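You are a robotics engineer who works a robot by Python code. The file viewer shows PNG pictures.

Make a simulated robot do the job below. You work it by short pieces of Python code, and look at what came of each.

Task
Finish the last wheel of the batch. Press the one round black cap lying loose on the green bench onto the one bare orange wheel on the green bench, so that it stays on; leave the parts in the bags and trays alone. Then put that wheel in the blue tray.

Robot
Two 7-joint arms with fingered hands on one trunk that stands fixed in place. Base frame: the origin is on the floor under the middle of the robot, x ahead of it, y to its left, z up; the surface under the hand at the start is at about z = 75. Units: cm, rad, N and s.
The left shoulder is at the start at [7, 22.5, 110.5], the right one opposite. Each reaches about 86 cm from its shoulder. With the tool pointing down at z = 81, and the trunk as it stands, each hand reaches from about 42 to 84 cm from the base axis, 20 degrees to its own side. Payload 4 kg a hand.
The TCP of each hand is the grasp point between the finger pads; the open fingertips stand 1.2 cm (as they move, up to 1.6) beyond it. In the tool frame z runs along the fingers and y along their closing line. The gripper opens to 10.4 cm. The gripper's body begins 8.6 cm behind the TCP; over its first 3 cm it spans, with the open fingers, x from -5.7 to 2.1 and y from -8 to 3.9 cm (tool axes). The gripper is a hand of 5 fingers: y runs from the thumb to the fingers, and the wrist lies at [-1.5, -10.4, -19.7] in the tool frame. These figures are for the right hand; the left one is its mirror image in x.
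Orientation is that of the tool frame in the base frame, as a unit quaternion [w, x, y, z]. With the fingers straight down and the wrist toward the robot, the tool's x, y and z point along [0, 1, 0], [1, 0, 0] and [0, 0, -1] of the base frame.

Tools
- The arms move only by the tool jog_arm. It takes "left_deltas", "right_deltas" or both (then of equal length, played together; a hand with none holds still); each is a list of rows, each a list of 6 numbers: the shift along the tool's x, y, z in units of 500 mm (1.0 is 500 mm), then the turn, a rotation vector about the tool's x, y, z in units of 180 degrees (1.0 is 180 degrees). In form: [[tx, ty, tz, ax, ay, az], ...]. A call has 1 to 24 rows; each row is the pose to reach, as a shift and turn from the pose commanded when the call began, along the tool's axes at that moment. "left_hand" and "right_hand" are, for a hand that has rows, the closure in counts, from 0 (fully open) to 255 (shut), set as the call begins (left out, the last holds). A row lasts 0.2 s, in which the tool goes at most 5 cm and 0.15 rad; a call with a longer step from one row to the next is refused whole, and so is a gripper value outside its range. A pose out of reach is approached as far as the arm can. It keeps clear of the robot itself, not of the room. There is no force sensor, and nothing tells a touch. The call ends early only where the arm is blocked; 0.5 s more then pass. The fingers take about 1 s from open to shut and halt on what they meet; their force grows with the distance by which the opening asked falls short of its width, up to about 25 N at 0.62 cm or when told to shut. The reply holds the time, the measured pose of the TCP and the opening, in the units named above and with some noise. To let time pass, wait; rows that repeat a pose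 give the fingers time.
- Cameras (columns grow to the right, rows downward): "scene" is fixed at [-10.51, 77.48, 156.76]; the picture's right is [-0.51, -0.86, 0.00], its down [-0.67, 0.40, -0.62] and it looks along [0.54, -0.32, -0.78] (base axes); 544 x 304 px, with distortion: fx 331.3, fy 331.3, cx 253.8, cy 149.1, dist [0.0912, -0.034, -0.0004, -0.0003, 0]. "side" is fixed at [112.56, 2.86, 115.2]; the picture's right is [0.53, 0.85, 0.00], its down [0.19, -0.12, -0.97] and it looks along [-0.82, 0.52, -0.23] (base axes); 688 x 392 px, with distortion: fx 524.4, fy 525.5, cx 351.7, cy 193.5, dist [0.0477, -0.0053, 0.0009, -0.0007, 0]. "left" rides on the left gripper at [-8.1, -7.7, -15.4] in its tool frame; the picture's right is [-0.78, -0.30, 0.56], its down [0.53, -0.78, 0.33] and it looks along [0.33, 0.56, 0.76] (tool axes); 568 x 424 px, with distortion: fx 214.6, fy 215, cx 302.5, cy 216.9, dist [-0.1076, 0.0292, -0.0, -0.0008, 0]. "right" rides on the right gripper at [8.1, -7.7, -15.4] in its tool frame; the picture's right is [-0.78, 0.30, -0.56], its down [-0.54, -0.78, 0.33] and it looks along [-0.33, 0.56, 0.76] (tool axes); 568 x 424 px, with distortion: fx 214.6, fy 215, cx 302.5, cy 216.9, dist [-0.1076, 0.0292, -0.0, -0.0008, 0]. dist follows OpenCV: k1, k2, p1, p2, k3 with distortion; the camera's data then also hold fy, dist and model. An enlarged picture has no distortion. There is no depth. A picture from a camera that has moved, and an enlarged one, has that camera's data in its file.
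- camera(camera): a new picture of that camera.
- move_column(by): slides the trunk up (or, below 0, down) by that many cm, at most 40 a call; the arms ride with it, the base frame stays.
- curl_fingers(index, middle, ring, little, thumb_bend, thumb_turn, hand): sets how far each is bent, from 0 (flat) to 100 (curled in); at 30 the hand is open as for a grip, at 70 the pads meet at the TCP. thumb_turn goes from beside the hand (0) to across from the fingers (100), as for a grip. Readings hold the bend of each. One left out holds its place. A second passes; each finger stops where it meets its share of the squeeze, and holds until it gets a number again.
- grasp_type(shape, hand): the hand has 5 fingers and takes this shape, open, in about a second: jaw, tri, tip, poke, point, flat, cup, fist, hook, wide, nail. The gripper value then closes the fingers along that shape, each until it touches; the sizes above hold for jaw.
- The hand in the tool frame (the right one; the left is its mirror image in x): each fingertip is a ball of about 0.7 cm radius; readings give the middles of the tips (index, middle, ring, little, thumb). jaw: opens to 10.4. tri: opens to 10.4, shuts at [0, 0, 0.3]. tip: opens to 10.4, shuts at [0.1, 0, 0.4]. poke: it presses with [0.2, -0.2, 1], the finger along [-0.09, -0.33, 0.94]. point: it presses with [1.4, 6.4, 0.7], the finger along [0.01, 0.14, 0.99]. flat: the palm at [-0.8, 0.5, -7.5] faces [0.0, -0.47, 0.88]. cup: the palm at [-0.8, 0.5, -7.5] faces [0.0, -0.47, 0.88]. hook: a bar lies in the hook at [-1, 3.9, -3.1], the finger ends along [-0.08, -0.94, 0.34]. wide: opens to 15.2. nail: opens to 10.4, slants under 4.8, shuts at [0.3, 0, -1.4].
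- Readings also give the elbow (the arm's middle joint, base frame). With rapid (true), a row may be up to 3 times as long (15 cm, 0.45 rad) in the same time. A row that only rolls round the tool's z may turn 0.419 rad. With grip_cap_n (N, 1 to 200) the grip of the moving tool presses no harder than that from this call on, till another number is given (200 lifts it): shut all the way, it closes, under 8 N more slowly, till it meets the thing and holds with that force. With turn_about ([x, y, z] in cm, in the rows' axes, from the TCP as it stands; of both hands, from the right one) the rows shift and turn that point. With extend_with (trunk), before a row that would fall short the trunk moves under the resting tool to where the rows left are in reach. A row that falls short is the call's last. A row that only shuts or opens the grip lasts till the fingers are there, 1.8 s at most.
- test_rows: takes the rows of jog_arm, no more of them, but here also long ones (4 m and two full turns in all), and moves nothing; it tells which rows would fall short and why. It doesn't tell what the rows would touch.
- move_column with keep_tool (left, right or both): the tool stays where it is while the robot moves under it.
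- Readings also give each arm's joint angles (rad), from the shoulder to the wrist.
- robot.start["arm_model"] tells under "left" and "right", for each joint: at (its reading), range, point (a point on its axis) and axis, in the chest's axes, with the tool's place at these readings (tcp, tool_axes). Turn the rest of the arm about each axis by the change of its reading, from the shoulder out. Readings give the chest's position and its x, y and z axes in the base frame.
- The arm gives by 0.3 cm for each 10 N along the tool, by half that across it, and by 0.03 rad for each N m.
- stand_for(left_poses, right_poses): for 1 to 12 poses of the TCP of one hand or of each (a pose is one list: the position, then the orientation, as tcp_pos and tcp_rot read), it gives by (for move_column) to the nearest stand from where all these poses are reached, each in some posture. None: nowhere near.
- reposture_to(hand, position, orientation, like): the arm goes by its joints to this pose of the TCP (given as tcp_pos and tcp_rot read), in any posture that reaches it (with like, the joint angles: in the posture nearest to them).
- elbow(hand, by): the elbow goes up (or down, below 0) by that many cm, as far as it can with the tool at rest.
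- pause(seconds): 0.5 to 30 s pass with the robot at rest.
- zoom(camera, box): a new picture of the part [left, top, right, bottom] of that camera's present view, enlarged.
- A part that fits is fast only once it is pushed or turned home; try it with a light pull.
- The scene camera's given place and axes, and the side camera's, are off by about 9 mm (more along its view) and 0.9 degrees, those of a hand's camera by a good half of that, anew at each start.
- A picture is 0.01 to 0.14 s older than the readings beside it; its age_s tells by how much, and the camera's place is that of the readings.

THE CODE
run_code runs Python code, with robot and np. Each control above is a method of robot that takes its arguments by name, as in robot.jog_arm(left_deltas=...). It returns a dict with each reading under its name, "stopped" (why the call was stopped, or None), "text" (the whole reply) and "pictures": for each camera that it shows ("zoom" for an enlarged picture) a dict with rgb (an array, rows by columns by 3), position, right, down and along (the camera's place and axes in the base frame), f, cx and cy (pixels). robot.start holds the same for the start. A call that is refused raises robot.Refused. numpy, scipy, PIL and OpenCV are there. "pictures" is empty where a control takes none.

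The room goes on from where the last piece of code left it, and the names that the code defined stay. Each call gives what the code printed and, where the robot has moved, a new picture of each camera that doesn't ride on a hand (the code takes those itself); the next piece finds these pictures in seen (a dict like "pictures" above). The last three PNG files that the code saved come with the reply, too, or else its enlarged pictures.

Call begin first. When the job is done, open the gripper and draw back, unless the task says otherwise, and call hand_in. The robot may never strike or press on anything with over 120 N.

Request:
begin()

```text
The code runs in /workdir/runs/start0.
time: 0.0
left_tcp_pos: [32.33, 43.82, 105.2]
left_tcp_rot: [0.0, 0.707, 0.707, 0.0]
left_opening: 10.34
left_shape: jaw
left_bend: [30.0, 30.0, 30.0, 30.0, 30.0, 97.0]
left_fingertips: [[-0.55, 5.8, 0.29], [1.13, 5.94, 0.4], [2.82, 6.01, -0.05], [4.3, 5.75, -1.85], [0.03, -5.89, 0.11]]
left_joint angles: [-0.272, 1.197, 1.173, 2.267, 1.536, -1.881, 0.365]
left_elbow: [5.02, 53.95, 100.4]
right_tcp_pos: [54.0, 7.53, 99.91]
right_tcp_rot: [0.001, 0.707, 0.707, -0.001]
right_opening: 10.36
right_shape: jaw
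right_bend: [30.0, 30.0, 30.0, 30.0, 30.0, 97.0]
right_fingertips: [[0.62, 5.82, 0.36], [-1.13, 5.89, 0.41], [-2.83, 5.87, 0.02], [-4.38, 5.68, -1.83], [-0.03, -5.88, 0.18]]
right_joint angles: [1.876, 0.126, -1.641, 1.611, -1.915, 1.477, -1.63]
right_elbow: [38.86, -24.78, 120.37]
trunk travel left (down, up): [-60.0, 34.0]
chest position: [-0.08, -0.0, 110.5]
chest axes: [[1.0, 0.0004, -0.0001], [-0.0004, 1.0, -0.0002], [0.0001, 0.0002, 1.0]]
at 0 s; pictures: scene, side
```

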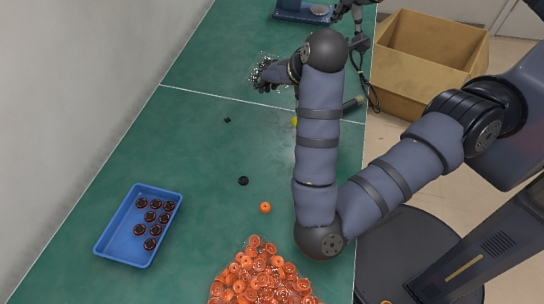

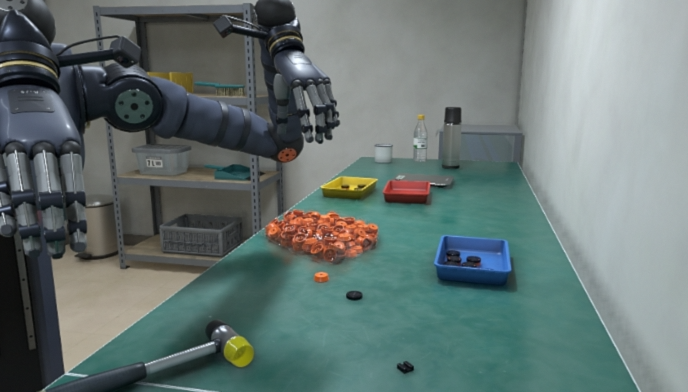

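```python
from PIL import Image
import numpy as np, cv2
print(robot.start.keys())
print(robot.start['arm_model'])
for k,p in robot.start['pictures'].items(): print(k,{a:b for a,b in p.items() if a!='rgb'})
r=robot.zoom(camera='scene',box=[210,160,300,230]); Z1=r['pictures']['zoom']; Image.fromarray(Z1['rgb']).save('z1.png')
r=robot.zoom(camera='side',box=[290,250,390,320]); Z2=r['pictures']['zoom']; Image.fromarray(Z2['rgb']).save('z2.png')
r=robot.zoom(camera='side',box=[420,220,530,300]); Z3=r['pictures']['zoom']; Image.fromarray(Z3['rgb']).save('z3.png')
for Z in (Z1,Z2,Z3): print({a:b for a,b in Z.items() if a!='rgb'}, Z['rgb'].shape)
```

```text
dict_keys(['stopped', 'text', 'time', 'left_tcp_pos', 'left_tcp_rot', 'left_opening', 'left_shape', 'left_bend', 'left_fingertips', 'left_joint angles', 'left_elbow', 'right_tcp_pos', 'right_tcp_rot', 'right_opening', 'right_shape', 'right_bend', 'right_fingertips', 'right_joint angles', 'right_elbow', 'trunk travel left (down, up)', 'chest position', 'chest axes', 'pictures', 'arm_model'])
{'left': {'at': [-0.27227, 1.1973, 1.17338, 2.26806, 1.53659, -1.88216, 0.36512], 'range': [[-1.15192, 2.96706], [-0.40143, 2.56563], [-2.56563, 2.56563], [0.03491, 2.51327], [-2.86234, 2.86234], [-2.00713, 2.00713], [-3.00197, 3.00197]], 'point': [[6.98, 15.48, 0.01], [6.98, 22.48, 0.01], [6.01, 31.69, -3.46], [4.96, 53.88, -10.13], [10.79, 52.36, -2.01], [21.88, 45.19, 14.43], [25.19, 45.19, 10.04]], 'axis': [[0.0, -1.0, -0.0002], [0.9632, 0.0001, -0.2688], [0.0981, -0.9311, 0.3512], [0.7913, -0.1411, -0.595], [-0.5257, 0.3401, -0.7797], [-0.2851, -0.934, -0.2152], [-0.6019, -0.0003, 0.7986]], 'slides': [False, False, False, False, False, False, False], 'tcp': [32.32, 43.7, -5.29], 'tool_axes': [[-0.0001, 1.0, 0.0003], [1.0, 0.0001, 0.0001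], [0.0001, 0.0003, -1.0]]}, 'right': {'at': [1.87658, 0.12636, -1.64043, 1.61042, -1.91393, 1.47585, -1.62961], 'range': [[-1.15192, 2.96706], [-0.40143, 2.56563], [-2.56563, 2.56563], [0.03491, 2.51327], [-2.86234, 2.86234], [-2.00713, 2.00713], [-3.00197, 3.00197]], 'point': [[6.98, -15.52, 0.0], [6.98, -22.52, 0.0], [16.35, -23.77, 2.96], [38.48, -24.71, 9.8], [41.41, -15.02, 10.0], [43.59, 5.93, 9.15], [46.9, 5.93, 4.76]], 'axis': [[0.0, -1.0, -0.0002], [0.3011, 0.0002, -0.9536], [0.946, -0.1262, 0.2987], [-0.292, 0.0689, 0.9539], [0.1034, 0.9938, -0.0401], [-0.7972, 0.0587, -0.6009], [0.602, 0.0005, -0.7985]], 'slides': [False, False, False, False, False, False, False], 'tcp': [54.04, 7.44, -10.57], 'tool_axes': [[-0.0003, 1.0, 0.0004], [1.0, 0.0003, 0.0002], [0.0002, 0.0004, -1.0]]}}
scene {'position': array([-10.51,  77.48, 156.76]), 'right': array([-0.5083, -0.8612,  0.    ]), 'down': array([-0.6724,  0.3969, -0.6247]), 'along': array([ 0.538 , -0.3176, -0.7808]), 'f': 331.3, 'cx': 253.8, 'cy': 149.1, 'fy': 331.3, 'dist': array([ 0.0912, -0.034 , -0.0004, -0.0003,  0.    ]), 'model': 'radial', 'age_s': 0.13}
right {'position': array([ 46.43,  15.64, 115.23]), 'right': array([ 0.2964, -0.7755,  0.5575]), 'down': array([-0.7762, -0.5358, -0.3324]), 'along': array([ 0.5565, -0.3341, -0.7607]), 'f': 214.6, 'cx': 302.5, 'cy': 216.9, 'fy': 215.0, 'dist': array([-0.1076,  0.0292, -0.    , -0.0008,  0.    ]), 'model': 'radial', 'age_s': 0.13}
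left {'position': array([ 24.64,  35.74, 120.65]), 'right': array([-0.2964, -0.7757, -0.5571]), 'down': array([-0.7767,  0.5353, -0.3321]), 'along': array([ 0.5559,  0.3342, -0.7612]), 'f': 214.6, 'cx': 302.5, 'cy': 216.9, 'fy': 215.0, 'dist': array([-0.1076,  0.0292, -0.    , -0.0008,  0.    ]), 'model': 'radial', 'age_s': 0.11}
side {'position': array([112.56,   2.86, 115.2 ]), 'right': array([0.5333, 0.8459, 0.    ]), 'down': array([ 0.1932, -0.1218, -0.9736]), 'along': array([-0.8236,  0.5192, -0.2284]), 'f': 524.4, 'cx': 351.7, 'cy': 193.5, 'fy': 525.5, 'dist': array([ 0.0477, -0.0053,  0.0009, -0.0007,  0.    ]), 'model': 'radial', 'age_s': 0.127}
{'position': array([-10.51,  77.48, 156.76]), 'right': array([-0.5083, -0.8612,  0.    ]), 'down': array([-0.6724,  0.3969, -0.6247]), 'along': array([ 0.538 , -0.3176, -0.7808]), 'f': 1461.6, 'cx': 266.7, 'cy': -48.0, 'age_s': 0.13} (307, 544, 3)
{'position': array([112.56,   2.86, 115.2 ]), 'right': array([0.5333, 0.8459, 0.    ]), 'down': array([ 0.1932, -0.1218, -0.9736]), 'along': array([-0.8236,  0.5192, -0.2284]), 'f': 2933.1, 'cx': 409.2, 'cy': -315.0, 'age_s': 0.127} (389, 688, 3)
{'position': array([112.56,   2.86, 115.2 ]), 'right': array([0.5333, 0.8459, 0.    ]), 'down': array([ 0.1932, -0.1218, -0.9736]), 'along': array([-0.8236,  0.5192, -0.2284]), 'f': 2558.6, 'cx': -255.1, 'cy': -128.3, 'age_s': 0.127} (389, 688, 3)
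at 0 s; pictures: z1.png, z2.png, z3.png
```

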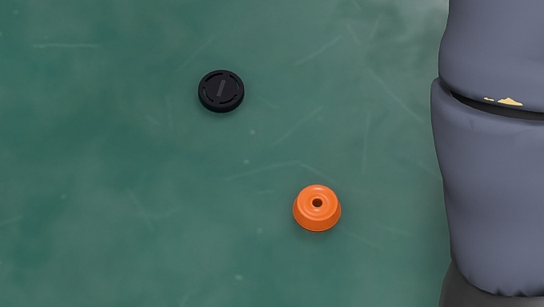

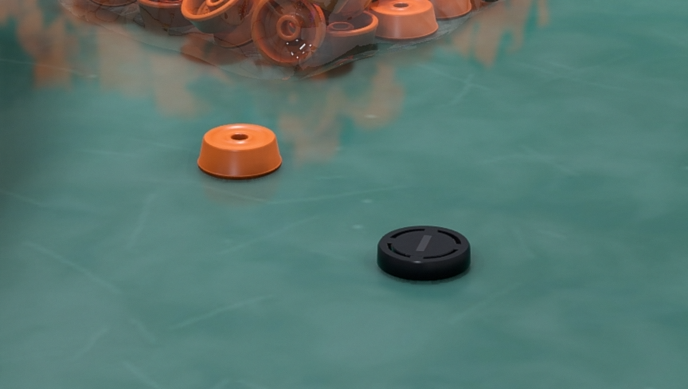

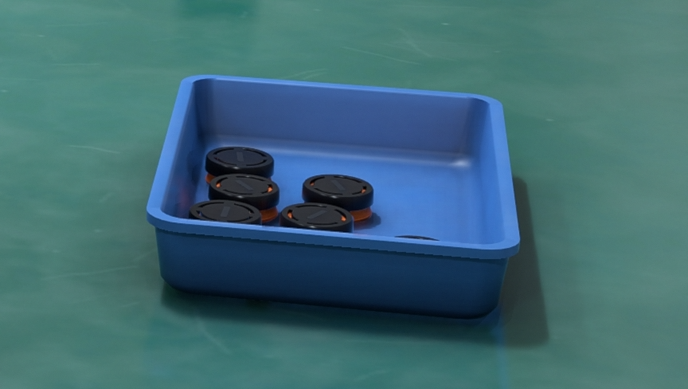

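```python
def ray(P,u,v):
    f=P['f']; fy=P.get('fy',f)
    if 'dist' in P and P['dist'] is not None:
        K=np.array([[f,0,P['cx']],[0,fy,P['cy']],[0,0,1]],float)
        x,y=cv2.undistortPointsIter(np.array([[[u,v]]],float),K,np.array(P['dist'],float),None,None,(3,100,1e-9))[0,0]
    else:
        x=(u-P['cx'])/f; y=(v-P['cy'])/fy
    d=x*np.array(P['right'])+y*np.array(P['down'])+np.array(P['along'])
    return np.array(P['position'],float), d/np.linalg.norm(d)
def onz(P,u,v,z):
    o,d=ray(P,u,v); return o+d*(z-o[2])/d[2]
def tri(*rs):
    A=np.zeros((3,3));b=np.zeros(3)
    for o,d in rs:
        M=np.eye(3)-np.outer(d,d);A+=M;b+=M@o
    p=np.linalg.solve(A,b)
    return p,[np.linalg.norm(np.cross(p-o,d)) for o,d in rs]
def proj(P,X):
    X=np.atleast_2d(X)-np.array(P['position'])
    c=np.stack([X@P['right'],X@P['down'],X@P['along']],1)
    f=P['f']; fy=P.get('fy',f)
    K=np.array([[f,0,P['cx']],[0,fy,P['cy']],[0,0,1]],float)
    return cv2.projectPoints(c,np.zeros(3),np.zeros(3),K,np.array(P.get('dist',np.zeros(5)),float))[0][:,0]
np.set_printoptions(precision=3,suppress=True)
print('wheel',tri(ray(Z1,317,202.5),ray(Z2,239.5,136)))
print('cap',tri(ray(Z1,221,88),ray(Z2,424,243)))
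r=robot.zoom(camera='scene',box=[85,170,205,275]); Z4=r['pictures']['zoom']; Image.fromarray(Z4['rgb']).save('z1.png')
r=robot.zoom(camera='side',box=[370,340,440,390]); Z5=r['pictures']['zoom']; Image.fromarray(Z5['rgb']).save('z2.png')
r=robot.camera(camera='right'); Image.fromarray(r['pictures']['right']['rgb']).save('z3.png')
```

```text
wheel (array([26.222, 51.12 , 75.38 ]), [np.float64(0.8711105058736374), np.float64(0.8711105058736426)])
cap (array([36.877, 52.103, 75.095]), [np.float64(0.8069572960871944), np.float64(0.8069572960872123)])
at 0 s; pictures: z1.png, z2.png, z3.png
```

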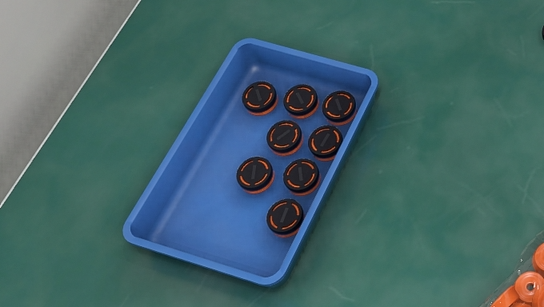

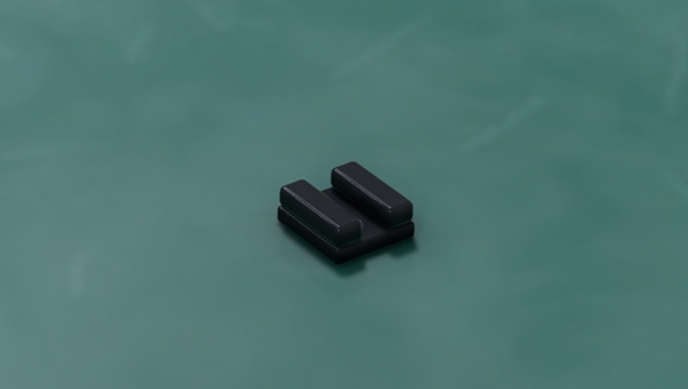

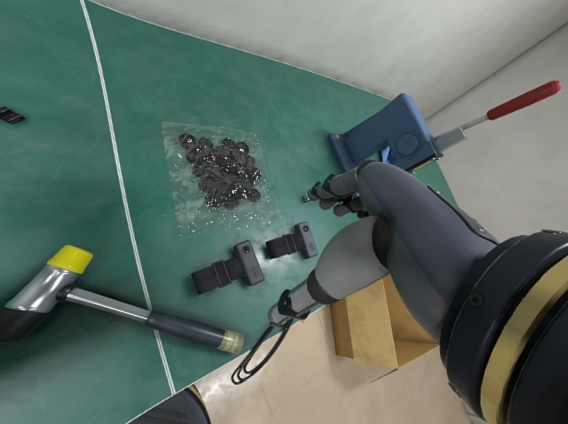

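```python
r=robot.camera(camera='left'); L0=r['pictures']['left']; Image.fromarray(L0['rgb']).resize((1136,848),Image.LANCZOS).save('z1.png')
print(proj(L0,[[26.2,51.1,76],[36.9,52.1,75.5]]))
print(r['text'])
```

```text
[[366.917 329.795]
 [342.535 281.582]]
taken
at 0 s; pictures: z1.png
```

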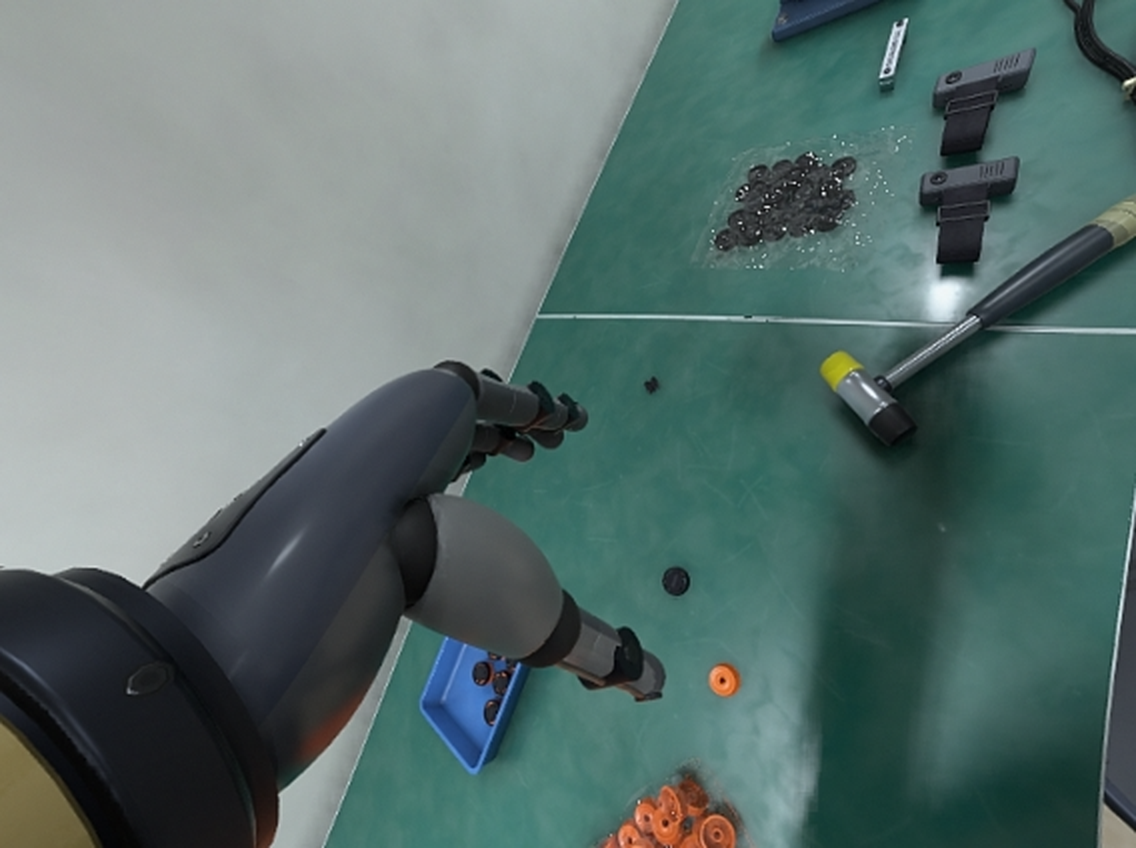

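```python
from scipy.spatial.transform import Rotation as Rot
def q2R(q): return Rot.from_quat([q[1],q[2],q[3],q[0]]).as_matrix()
def R2q(R):
    q=Rot.from_matrix(R).as_quat(); return [float(q[3]),float(q[0]),float(q[1]),float(q[2])]
def Rdown(yaw_deg):
    R0=np.array([[0,1,0],[1,0,0],[0,0,-1.]])
    return Rot.from_euler('z',yaw_deg,degrees=True).as_matrix()@R0
def zoomat(cam,P,X,half=30,name='z1.png',asp=None):
    u,v=proj(P,X)[0]
    H,W=P['rgb'].shape[:2]
    hw=half*W/H
    box=[int(max(0,u-hw)),int(max(0,v-half)),int(min(W,u+hw)),int(min(H,v+half))]
    r=robot.zoom(camera=cam,box=box); Z=r['pictures']['zoom']
    if name: Image.fromarray(Z['rgb']).save(name)
    return Z
ZA=zoomat('left',L0,[25.5,52.5,76],half=36,name='z1.png')
ZB=zoomat('left',L0,[36,53,76],half=36,name='z2.png')
for Z in (ZA,ZB): print({a:b for a,b in Z.items() if a!='rgb'}, Z['rgb'].shape)
for yaw in (-30,0,30,45,60,90):
    poses=[[x,y,z]+R2q(Rdown(yaw)) for x,y,z in [(26,52,76),(36.5,52.5,76),(26,52,85)]]
    print(yaw, robot.stand_for(left_poses=poses)['text'])
```

```text
{'position': array([ 24.64,  35.74, 120.65]), 'right': array([-0.296, -0.776, -0.557]), 'down': array([-0.777,  0.535, -0.332]), 'along': array([ 0.556,  0.334, -0.761]), 'f': 1090.2, 'cx': -38.6, 'cy': -428.4, 'age_s': 0.11} (421, 568, 3)
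{'position': array([ 24.64,  35.74, 120.65]), 'right': array([-0.296, -0.776, -0.557]), 'down': array([-0.777,  0.535, -0.332]), 'along': array([ 0.556,  0.334, -0.761]), 'f': 1185.3, 'cx': 72.5, 'cy': -183.3, 'age_s': 0.11} (421, 568, 3)
-30 by: 0.0
0 by: 0.0
30 by: 0.0
45 by: 0.0
60 by: 0.0
90 by: 0.0
at 0 s; pictures: scene, side, z1.png, z2.png
```

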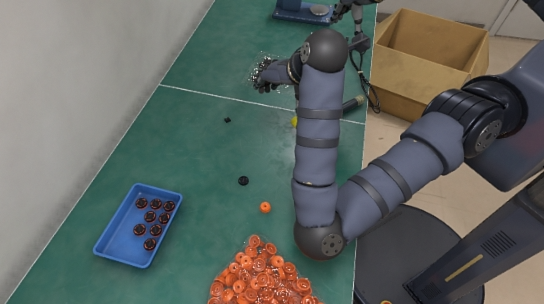

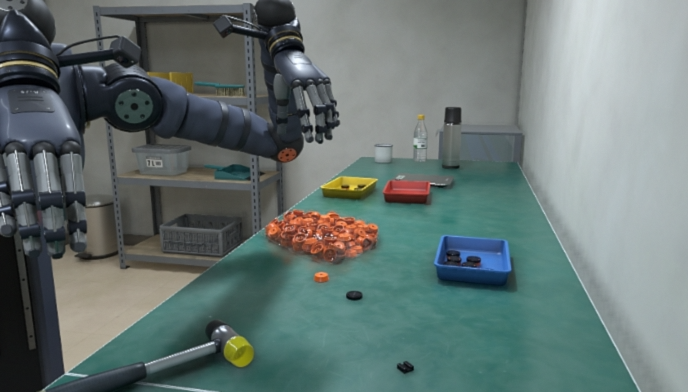

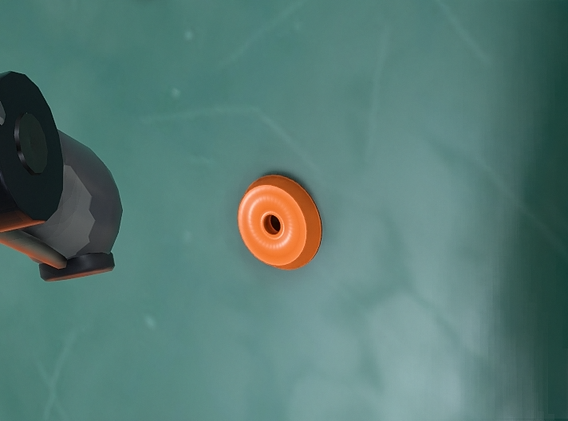

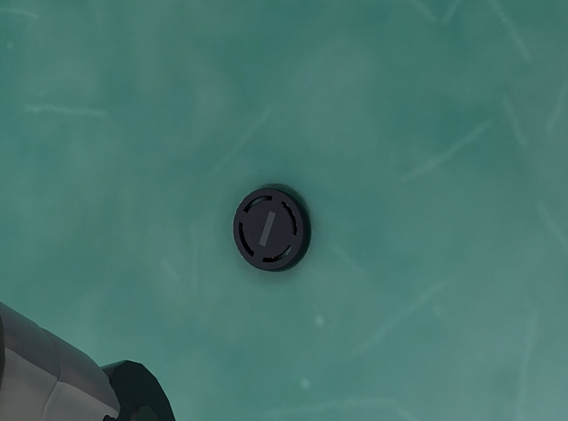

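```python
class S: pass
st=S(); st.p=np.array(robot.start['left_tcp_pos'],float); st.R=Rdown(0); st.last=robot.start
def show(r):
    print('t',r['time'],'stopped',r['stopped'],'pos',r['left_tcp_pos'],'rot',r['left_tcp_rot'],'open',r['left_opening'],'elbow',r['left_elbow'])
    print('  bend',r['left_bend'],'tips',r['left_fingertips'])
def rows_to(p,R,step=3.0,astep=0.12,hold=0):
    d=st.R.T@(np.array(p,float)-st.p); rv=Rot.from_matrix(st.R.T@R).as_rotvec()
    n=max(1,int(np.ceil(max(np.linalg.norm(d)/step,np.linalg.norm(rv)/astep))))
    rows=[list(map(float,np.r_[d*i/n/50,rv*i/n/np.pi])) for i in range(1,n+1)]
    return rows+[rows[-1]]*hold
def goto(p,R=None,step=3.0,astep=0.12,hold=0,verbose=True,**kw):
    R=st.R if R is None else R
    rows=rows_to(p,R,step,astep,hold)
    assert len(rows)<=24,len(rows)
    r=robot.jog_arm(left_deltas=rows,**kw)
    st.last=r
    if r['stopped'] or np.linalg.norm(np.array(r['left_tcp_pos'])-p)>1.5:
        print('!!',r['text'])
    st.p=np.array(p,float); st.R=R
    if verbose: show(r)
    return r
obs=[]
def tcp(r): return np.array(r['left_tcp_pos'],float),q2R(r['left_tcp_rot'])
print('wheel',tri(ray(ZA,271.5,223.5),ray(Z2,239.5,136)),tri(ray(ZA,271.5,223.5),ray(Z1,317,202.5)), onz(ZA,271.5,223.5,76.2))
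print('cap',tri(ray(ZB,267.5,229),ray(Z2,424,243)),tri(ray(ZB,267.5,229),ray(Z1,221,88)), onz(ZB,267.5,229,75.8))
Ps=robot.start['pictures']['scene']
print('edge',onz(Ps,356,250,75),onz(Ps,366,124,75),'bag',onz(Ps,255,234,76),onz(Ps,215,280,76),onz(Ps,300,275,76))
print('tray',[onz(Z4,u,v,79) for u,v in [(243,38),(380,73),(280,288),(120,237)]])
r=robot.grasp_type(shape='tri',hand='left'); show(r)
print(robot.test_rows(left_deltas=rows_to([33,53,90],Rdown(0)))['text'])
```

```text
wheel (array([24.557, 52.251, 75.078]), [np.float64(1.144447401394498), np.float64(1.1444474013945052)]) (array([25.186, 52.524, 77.889]), [np.float64(0.3310499157565262), np.float64(0.33104991575652415)]) [24.924 52.977 76.2  ]
cap (array([35.404, 53.233, 74.78 ]), [np.float64(1.0907467957908255), np.float64(1.0907467957908223)]) (array([35.514, 53.418, 77.545]), [np.float64(0.35088043109467343), np.float64(0.35088043109468564)]) [35.615 53.932 75.8  ]
edge [ 4.834 38.617 75.   ] [36.049  6.622 75.   ] bag [20.83  58.617 76.   ] [15.873 72.476 76.   ] [ 6.66  54.624 76.   ]
tray [array([49.3  , 79.805, 79.   ]), array([39.237, 70.222, 79.   ]), array([25.042, 84.758, 79.   ]), array([35.672, 94.599, 79.   ])]
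t 0.9 stopped None pos [32.35, 43.81, 105.21] rot [0.0, 0.707, 0.707, 0.0] open 10.19 elbow [5.08, 53.78, 100.04]
  bend [31.0, 30.0, 92.0, 92.0, 30.0, 97.0] tips [[-0.92, 5.82, 0.37], [0.9, 5.92, 0.42], [2.51, -0.7, -4.95], [3.77, -0.88, -5.47], [0.03, -5.89, 0.11]]
every row is in reach
left fingertips at the last pose, as now bent (base frame): [[38.8, 52.0, 89.7], [38.9, 53.8, 89.6], [32.2, 55.4, 95.0], [32.1, 56.6, 95.5], [27.1, 52.9, 89.8]]
at 1 s; pictures: scene, side
```

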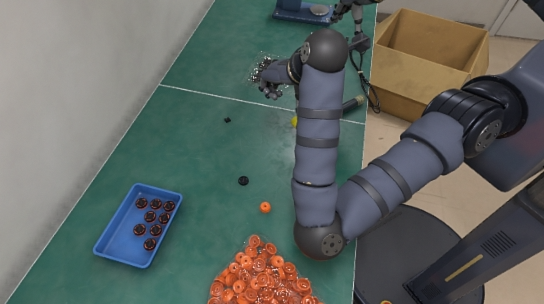

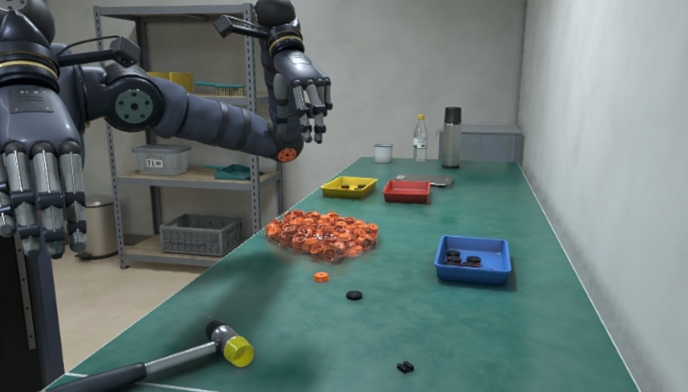

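```python
r=goto([33,53,90])
def look(name='z1.png'):
    r=robot.camera(camera='left'); P=r['pictures']['left']
    if name: Image.fromarray(P['rgb']).resize((1136,848),Image.LANCZOS).save(name)
    return P
W0=np.array([24.95,52.9,76.2]); C0=np.array([35.6,53.9,75.8])
P=look()
Zw=zoomat('left',P,W0,half=36,name='z2.png'); Zc=zoomat('left',P,C0,half=36,name='z3.png')
views=[dict(p=st.p.copy(),R=st.R.copy(),P=P,Zw=Zw,Zc=Zc)]
```

```text
t 2.7 stopped None pos [32.98, 52.67, 90.24] rot [0.0, 0.707, 0.707, 0.0] open 10.19 elbow [-1.71, 47.98, 91.6]
  bend [31.0, 30.0, 95.0, 96.0, 30.0, 97.0] tips [[-0.92, 5.82, 0.37], [0.9, 5.92, 0.42], [2.5, -0.71, -5.5], [3.57, -0.89, -6.22], [-0.02, -6.02, 0.16]]
at 3 s; pictures: scene, side, z1.png, z2.png, z3.png
```

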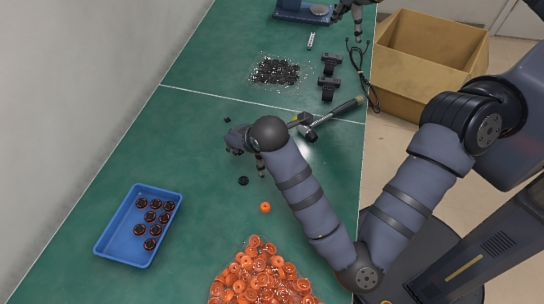

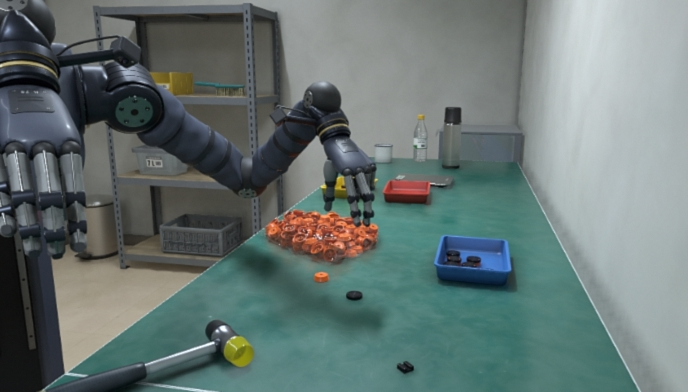

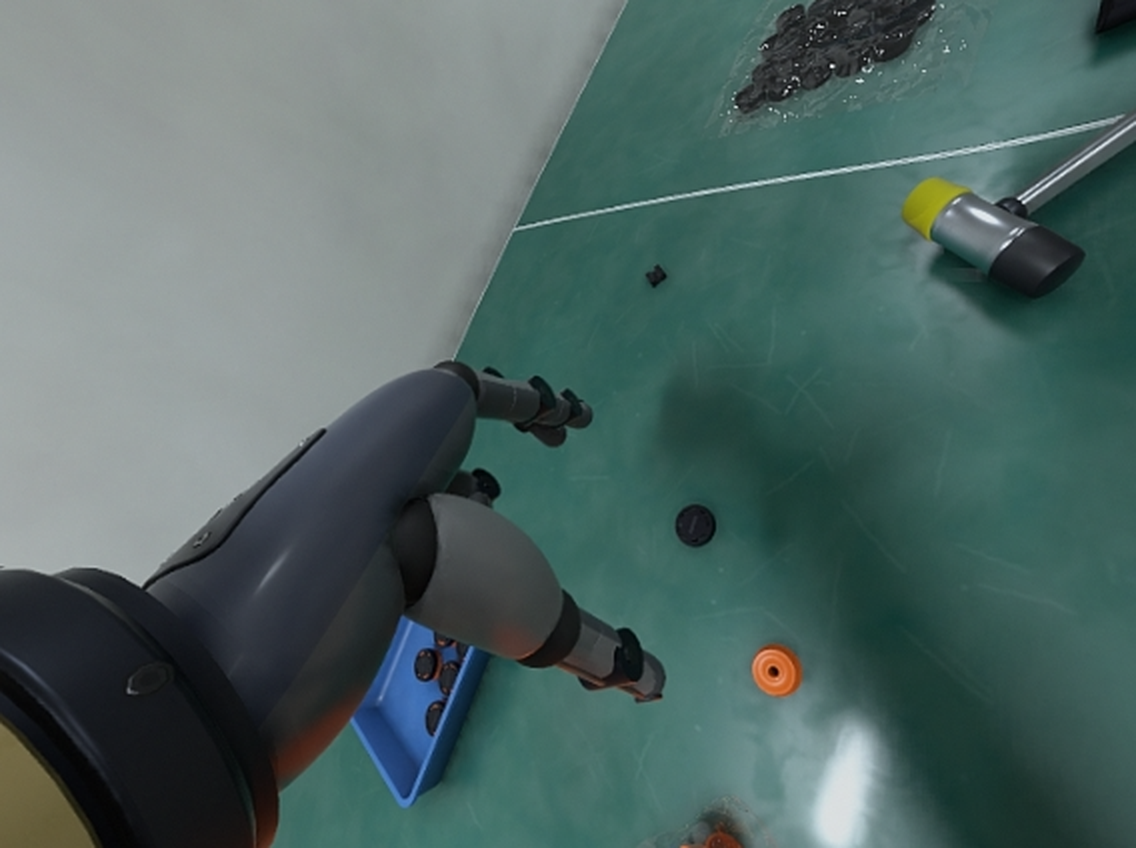

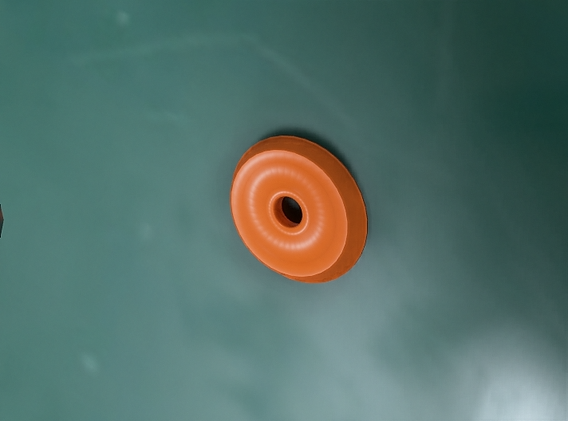

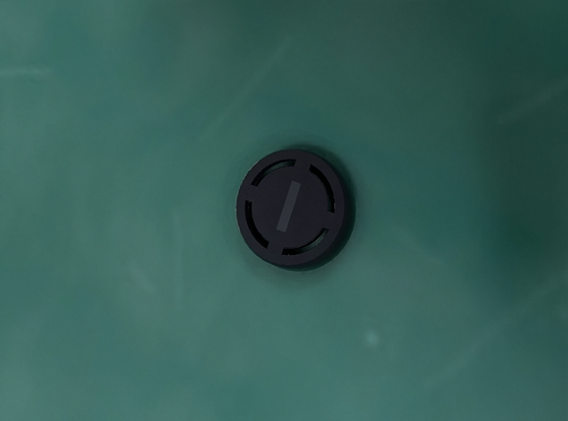

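```python
r=robot.pause(seconds=0.5); show(r)
r=robot.elbow(hand='left',by=15); print(r['text'])
```

```text
t 3.2 stopped None pos [33.0, 52.69, 90.21] rot [0.0, 0.707, 0.707, 0.0] open 10.19 elbow [-1.86, 47.82, 91.57]
  bend [31.0, 30.0, 95.0, 96.0, 30.0, 97.0] tips [[-0.92, 5.82, 0.37], [0.9, 5.92, 0.42], [2.5, -0.71, -5.5], [3.57, -0.89, -6.22], [-0.02, -6.02, 0.16]]
time: 4.7
left_tcp_pos: [33.01, 52.68, 90.24]
left_tcp_rot: [0.0, 0.707, 0.707, 0.0]
left_opening: 10.19
left_shape: tri
left_bend: [31.0, 30.0, 95.0, 96.0, 30.0, 97.0]
left_fingertips: [[-0.92, 5.82, 0.37], [0.9, 5.92, 0.42], [2.5, -0.71, -5.5], [3.57, -0.89, -6.22], [-0.02, -6.02, 0.16]]
left_joint angles: [-1.121, 0.99, 1.316, 2.101, 1.447, -1.157, -0.038]
left_elbow: [-7.91, 50.96, 103.08]
left hand out of reach, approached as far as the arm can: row 1
right_tcp_pos: [54.01, 7.51, 99.87]
right_tcp_rot: [0.001, 0.707, 0.707, -0.001]
right_opening: 10.36
right_shape: jaw
right_bend: [30.0, 30.0, 30.0, 30.0, 30.0, 97.0]
right_fingertips: [[0.62, 5.82, 0.36], [-1.13, 5.89, 0.41], [-2.83, 5.87, 0.02], [-4.38, 5.68, -1.83], [-0.03, -5.88, 0.18]]
right_joint angles: [1.873, 0.126, -1.644, 1.611, -1.918, 1.473, -1.627]
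right_elbow: [38.5, -24.53, 120.09]
trunk travel left (down, up): [-60.0, 34.0]
chest position: [0.03, 0.04, 110.85]
chest axes: [[1.0, 0.0, 0.0], [0.0, 1.0, -0.0001], [0.0, 0.0001, 1.0]]
at 5 s; pictures: scene, side
```

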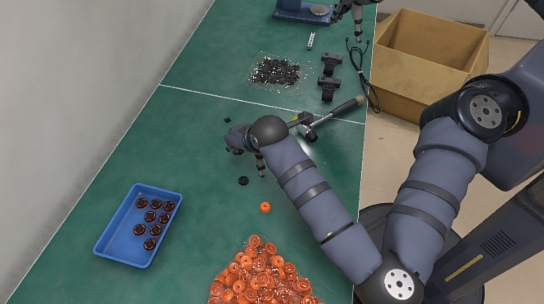

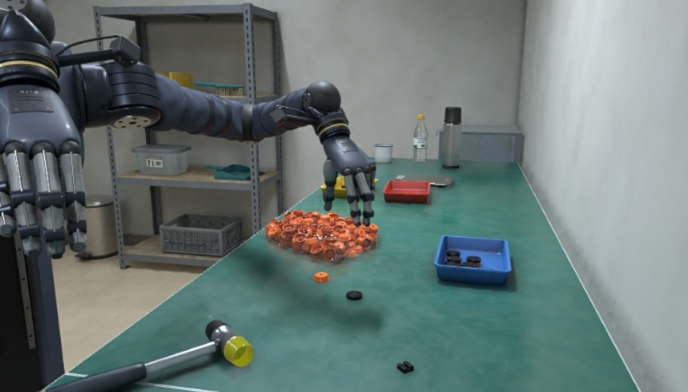

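```python
def goto(p,R=None,step=3.0,astep=0.12,hold=0,verbose=True,**kw):
    R=st.R if R is None else R
    p=np.array(p,float)
    rows=rows_to(p,R,step,astep,hold)
    assert len(rows)<=24,len(rows)
    r=robot.jog_arm(left_deltas=rows,**kw)
    st.last=r
    if r['stopped'] or np.linalg.norm(np.array(r['left_tcp_pos'])-p)>1.0 or 'reach' in r['text']:
        print('!!',r['text'])
    st.p=np.array(r['left_tcp_pos'],float); st.R=R
    if verbose: show(r)
    return r
st.p=np.array(r['left_tcp_pos'],float)
def addview():
    robot.pause(seconds=0.5)
    P=look(None)
    Zw=zoomat('left',P,W0,half=36,name=None); Zc=zoomat('left',P,C0,half=36,name=None)
    views.append(dict(p=st.p.copy(),R=st.R.copy(),P=P,Zw=Zw,Zc=Zc))
for p,yaw in [([33,57,86],35),([34,53,85],-35)]:
    t=robot.test_rows(left_deltas=rows_to(p,Rdown(yaw)))['text']; print(t)
    if 'every row' not in t: break
    goto(p,Rdown(yaw)); addview()
def pad(a,h=424,w=568):
    o=np.zeros((h,w,3),np.uint8); o[:a.shape[0],:a.shape[1]]=a[:h,:w]; return o
for i,v in enumerate(views[1:]):
    Image.fromarray(np.hstack([pad(v['Zw']['rgb']),pad(v['Zc']['rgb'])])).save(f'z{i+1}.png')
```

```text
every row is in reach
left fingertips at the last pose, as now bent (base frame): [[38.3, 59.8, 85.4], [37.3, 61.3, 85.3], [31.0, 58.9, 91.2], [30.2, 59.7, 91.9], [28.1, 53.8, 85.5]]
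t 6.3 stopped None pos [32.91, 57.29, 85.6] rot [0.0, 0.463, 0.886, -0.003] open 10.19 elbow [-5.87, 49.07, 95.9]
  bend [31.0, 30.0, 95.0, 96.0, 30.0, 97.0] tips [[-0.92, 5.82, 0.37], [0.9, 5.92, 0.42], [2.5, -0.71, -5.5], [3.57, -0.89, -6.22], [-0.02, -6.02, 0.16]]
every row is in reach
left fingertips at the last pose, as now bent (base frame): [[38.3, 48.9, 84.8], [39.4, 50.3, 84.7], [34.9, 55.4, 90.6], [35.4, 56.4, 91.3], [29.2, 56.4, 84.9]]
t 9.4 stopped None pos [33.96, 53.12, 85.09] rot [0.001, 0.887, 0.461, -0.001] open 10.19 elbow [-2.71, 51.54, 97.89]
  bend [31.0, 30.0, 95.0, 96.0, 30.0, 97.0] tips [[-0.92, 5.82, 0.37], [0.9, 5.92, 0.42], [2.5, -0.71, -5.5], [3.57, -0.89, -6.22], [-0.02, -6.02, 0.16]]
at 10 s; pictures: scene, side, z1.png, z2.png
```

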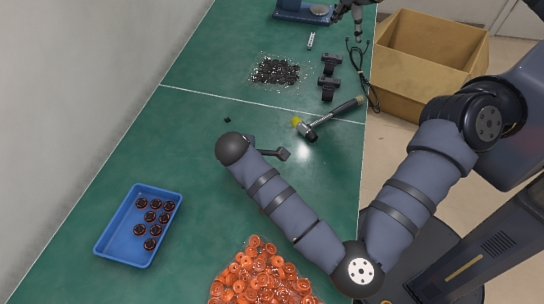

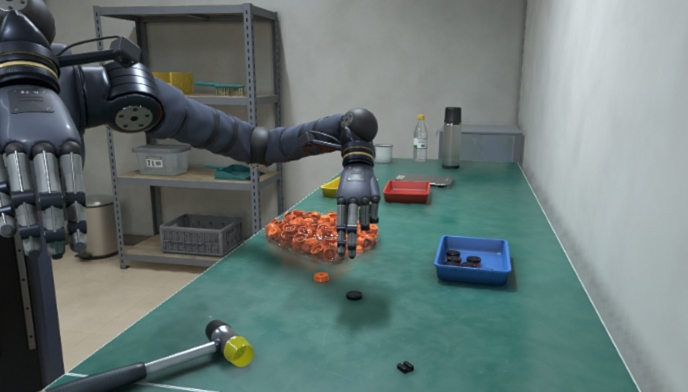

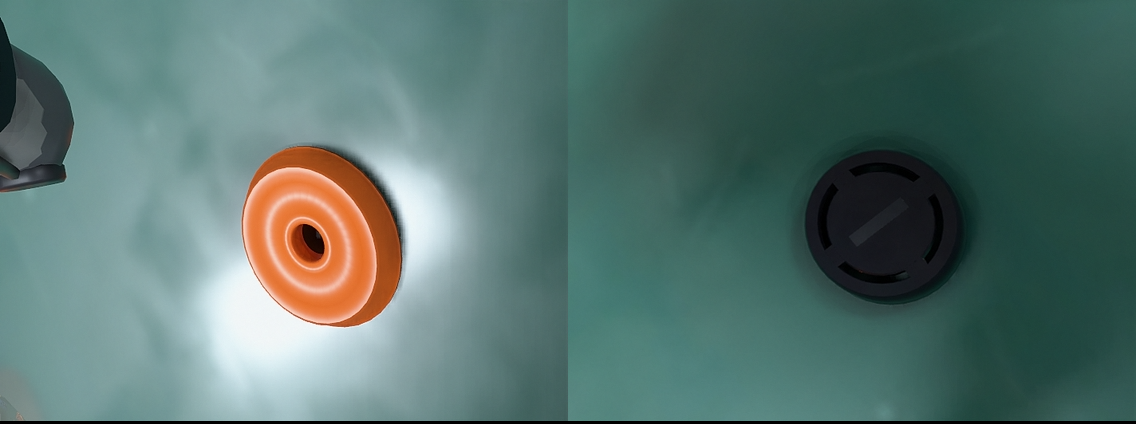

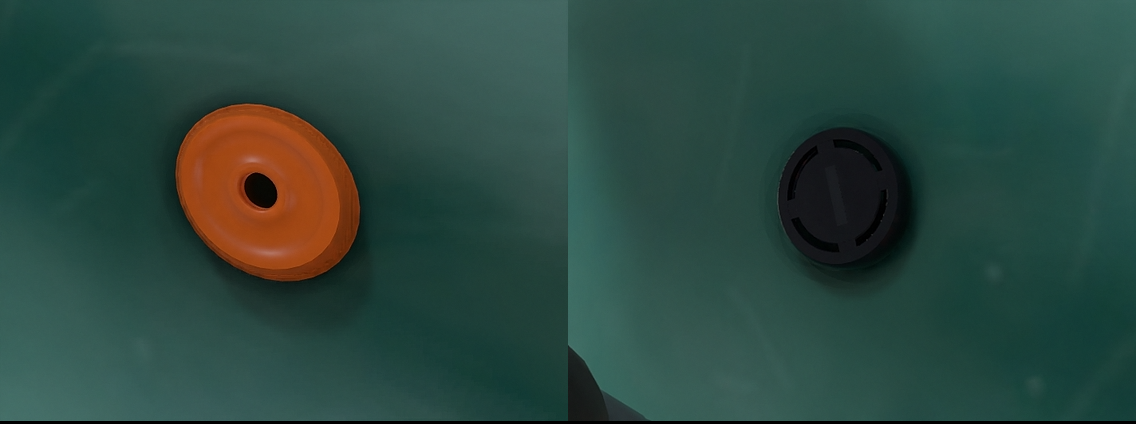

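```python
from scipy.optimize import least_squares
meas=[(ZA,0,272,224.5),(ZB,1,267.5,229),
(views[0]['Zw'],0,289,213),(views[0]['Zc'],1,288.5,207),
(views[1]['Zw'],0,309,244),(views[1]['Zc'],1,311,222.5),
(views[2]['Zw'],0,259.5,191.5),(views[2]['Zc'],1,269,196)]
def corr(P,c):
    M=np.stack([P['right'],P['down'],P['along']],1)
    Q=dict(P); Q['position']=np.array(P['position'])+M@c[3:6]
    M2=M@Rot.from_rotvec(c[:3]).as_matrix()
    Q['right'],Q['down'],Q['along']=M2.T
    return Q
def res(x):
    out=[]
    for Z,k,u,v in meas:
        o,d=ray(corr(Z,x[:6]),u,v); X=x[6+3*k:9+3*k]
        out+=list(np.cross(X-o,d)/0.04)
    out+=list(x[:3]/0.007)+list(x[3:6]/0.35)
    return np.array(out)
s=least_squares(res,np.r_[np.zeros(6),W0,C0]); print(s.x[:3]*57.3,s.x[3:]); print(s.fun.round(1))
print(np.sqrt(np.diag(np.linalg.inv(s.jac.T@s.jac))))
cal=s.x[:6]
for Z,k,u,v in meas: print(k,onz(Z,u,v,[76.2,75.8][k]))
```

```text
[ 0.038  0.459 -0.44 ] [-0.021 -0.628  0.285 25.4   52.052 76.577 36.033 53.042 76.127]
[ 0.3 -0.9 -0.3  0.2 -0.   0.  -0.7  2.1  0.6 -0.   0.6  0.2  0.1 -0.3
 -0.1  0.1 -0.5 -0.1  0.3 -0.9 -0.  -0.3 -0.1 -0.2  0.1  1.1 -1.1 -0.1
 -1.8  0.8]
[0.002 0.004 0.006 0.207 0.132 0.273 0.066 0.056 0.483 0.08  0.059 0.492]
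0 [24.89  52.974 76.2  ]
1 [35.615 53.932 75.8  ]
0 [24.709 52.683 76.2  ]
1 [35.563 53.683 75.8  ]
0 [24.516 52.23  76.2  ]
1 [35.339 53.186 75.8  ]
0 [25.242 52.843 76.2  ]
1 [36.04  53.801 75.8  ]
at 10 s; pictures: none, as the robot has not moved
```

```python
Wc=s.x[6:9].copy(); Cc=s.x[9:12].copy()
def circ(c,rad,n=90):
    a=np.linspace(0,2*np.pi,n,endpoint=False); return np.array(c)+np.stack([rad*np.cos(a),rad*np.sin(a),0*a],1)
def overlay(Z,circles,scale=2,gain=1.0):
    im=cv2.resize(np.clip(Z['rgb'].astype(float)*gain,0,255).astype(np.uint8),None,fx=scale,fy=scale,interpolation=cv2.INTER_CUBIC)
    for c,rad,col in circles:
        for u,v in proj(Z,circ(c,rad,60)):
            cv2.circle(im,(int(round((u+.5)*scale-.5)),int(round((v+.5)*scale-.5))),1,col,-1)
    return im
a=overlay(corr(views[1]['Zw'],cal),[(Wc,1.3,(0,0,255)),(Wc-[0,0,1.2],1.55,(255,255,0))])
b=overlay(corr(views[2]['Zc'],cal),[(Cc,1.55,(255,0,0)),(Cc-[0,0,0.75],1.55,(255,255,0))],gain=2)
Image.fromarray(np.hstack([a[200:750,380:900],b[130:680,300:820]])).save('z1.png')
t=robot.test_rows(left_deltas=rows_to([36,53,84],Rdown(60)))['text']; print(t)
if 'every row' in t:
    goto([36,53,84],Rdown(60))
    for g in (120,150,175):
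        r=robot.jog_arm(left_deltas=[[0]*6]*3,left_hand=g); show(r)
    print(robot.test_rows(left_deltas=rows_to([25.4,52,76],Rdown(60)))['text'])
    print(r['left_joint angles'])
    P=look('z2.png')
```

```text
every row is in reach
left fingertips at the last pose, as now bent (base frame): [[39.8, 57.4, 83.8], [38.3, 58.4, 83.7], [33.6, 53.5, 89.6], [32.6, 53.8, 90.3], [33.1, 47.6, 83.9]]
t 13.1 stopped None pos [36.18, 52.79, 84.09] rot [0.002, 0.259, 0.966, 0.001] open 10.19 elbow [0.23, 52.48, 97.88]
  bend [31.0, 30.0, 95.0, 96.0, 30.0, 97.0] tips [[-0.92, 5.82, 0.37], [0.9, 5.92, 0.42], [2.5, -0.71, -5.5], [3.57, -0.89, -6.22], [-0.02, -6.02, 0.16]]
t 14.8 stopped None pos [36.15, 52.78, 84.11] rot [0.001, 0.261, 0.965, 0.0] open 5.43 elbow [0.23, 52.48, 97.88]
  bend [49.0, 49.0, 95.0, 96.0, 49.0, 100.0] tips [[-0.95, 3.42, 0.29], [0.88, 3.41, 0.45], [2.5, -0.71, -5.5], [3.58, -0.85, -6.19], [-0.07, -3.6, 0.4]]
t 16.0 stopped None pos [36.15, 52.78, 84.11] rot [0.001, 0.261, 0.965, 0.0] open 4.25 elbow [0.23, 52.48, 97.88]
  bend [53.0, 54.0, 95.0, 96.0, 53.0, 100.0] tips [[-0.93, 2.79, 0.37], [0.91, 2.88, 0.4], [2.45, -0.68, -5.62], [3.58, -0.85, -6.19], [-0.05, -2.88, 0.3]]
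t 17.2 stopped None pos [36.15, 52.78, 84.12] rot [0.001, 0.261, 0.965, 0.0] open 3.27 elbow [0.23, 52.48, 97.88]
  bend [58.0, 57.0, 95.0, 96.0, 58.0, 100.0] tips [[-0.93, 2.27, 0.46], [0.82, 2.44, 0.38], [2.45, -0.68, -5.62], [3.58, -0.85, -6.19], [-0.08, -2.38, 0.3]]
every row is in reach
left fingertips at the last pose, as now bent (base frame): [[27.3, 53.6, 75.6], [25.8, 54.6, 75.6], [22.8, 52.7, 81.6], [21.8, 53.1, 82.2], [24.1, 49.9, 75.7]]
[-0.607, 1.086, 0.648, 2.215, 0.609, -1.62, 1.276]
at 17 s; pictures: scene, side, z1.png, z2.png
```

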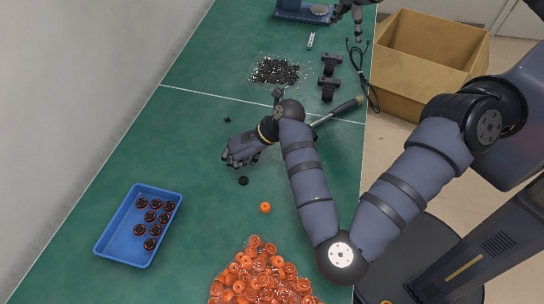

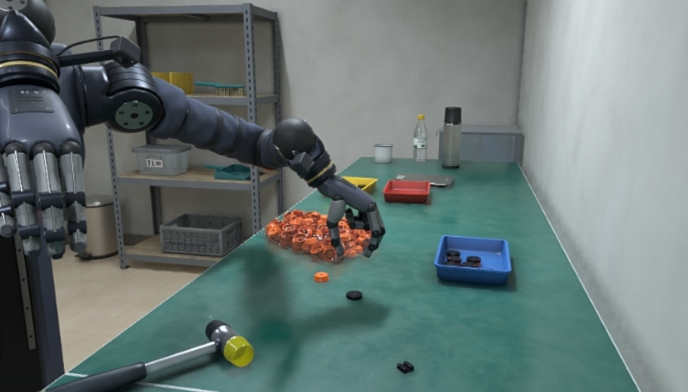

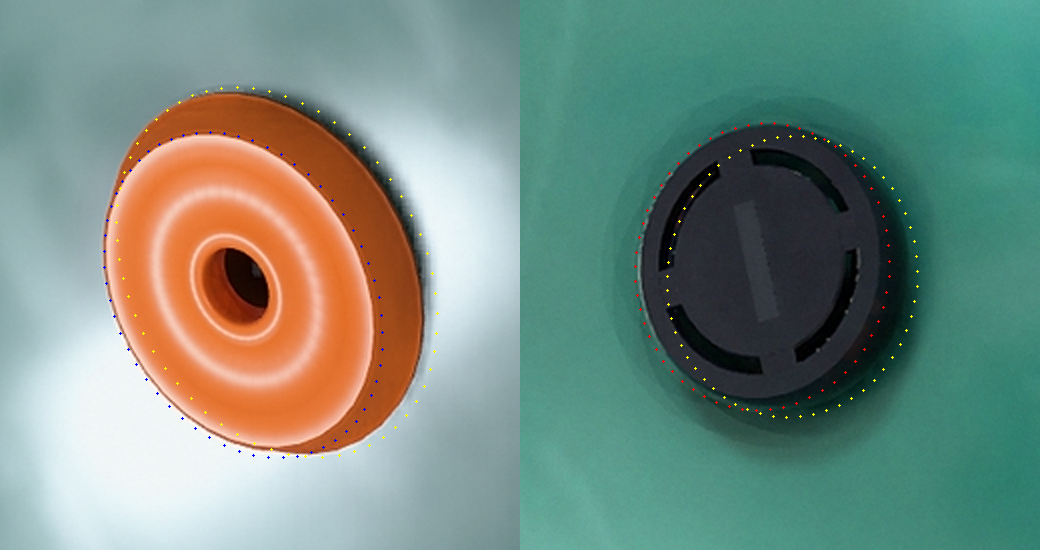

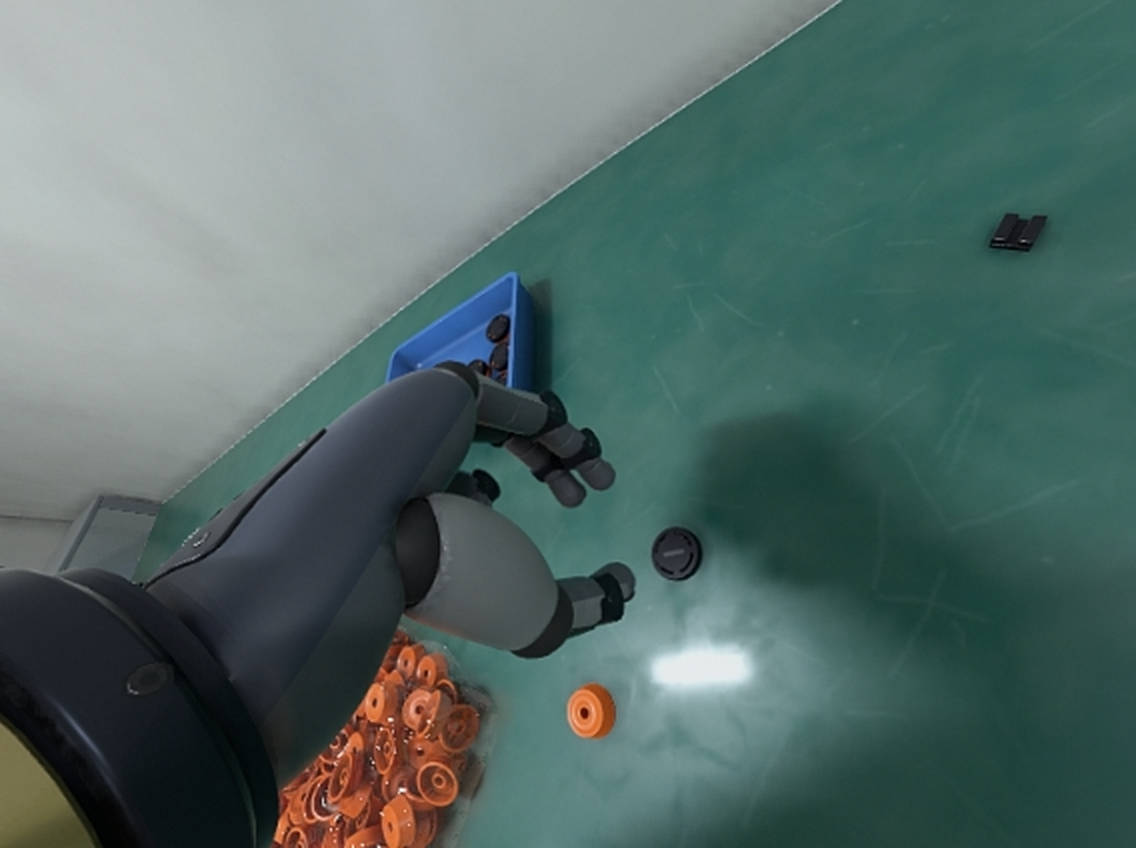

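```python
r=robot.pause(seconds=0.5); show(r)
p,R=tcp(r); T=p+np.array(r['left_fingertips'])@R.T
P=look(None)
Zt=zoomat('left',P,p+[0,0,-0.3],half=45,name=None)
Zw=zoomat('left',P,W0,half=36,name=None); Zc=zoomat('left',P,C0,half=36,name=None)
views.append(dict(p=st.p.copy(),R=st.R.copy(),P=P,Zw=Zw,Zc=Zc))
Image.fromarray(np.hstack([pad(Zw['rgb']),pad(Zc['rgb'])])).save('z1.png')
Pside=robot.start['pictures']['side']
Zs=zoomat('side',Pside,[35,53,80.5],half=40,name=None)
def balls(Z,T,scale=2,gain=1.5,rad=0.7):
    im=cv2.resize(np.clip(Z['rgb'].astype(float)*gain,0,255).astype(np.uint8),None,fx=scale,fy=scale,interpolation=cv2.INTER_CUBIC)
    for X in T:
        u,v=proj(Z,X)[0]; dz=(X-Z['position'])@Z['along']
        cv2.circle(im,(int(round((u+.5)*scale-.5)),int(round((v+.5)*scale-.5))),int(scale*rad*Z['f']/dz),(255,255,0),1)
    return im
Image.fromarray(balls(corr(Zt,cal),T[[0,1,4]])).save('z2.png')
Image.fromarray(balls(Zs,T[[0,1,4]])).save('z3.png')
tipobs=dict(T=T,Zt=Zt,Zs=Zs)
print(T)
```

```text
t 17.7 stopped None pos [36.15, 52.78, 84.12] rot [0.001, 0.261, 0.965, 0.0] open 3.27 elbow [0.23, 52.48, 97.88]
  bend [58.0, 57.0, 95.0, 96.0, 58.0, 100.0] tips [[-0.93, 2.27, 0.46], [0.82, 2.44, 0.38], [2.45, -0.68, -5.62], [3.58, -0.85, -6.19], [-0.08, -2.38, 0.3]]
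[[38.098 54.272 83.663]
 [36.672 55.3   83.74 ]
 [33.68  53.431 89.735]
 [32.618 53.854 90.303]
 [35.02  50.684 83.819]]
at 18 s; pictures: scene, side, z1.png, z2.png, z3.png
```

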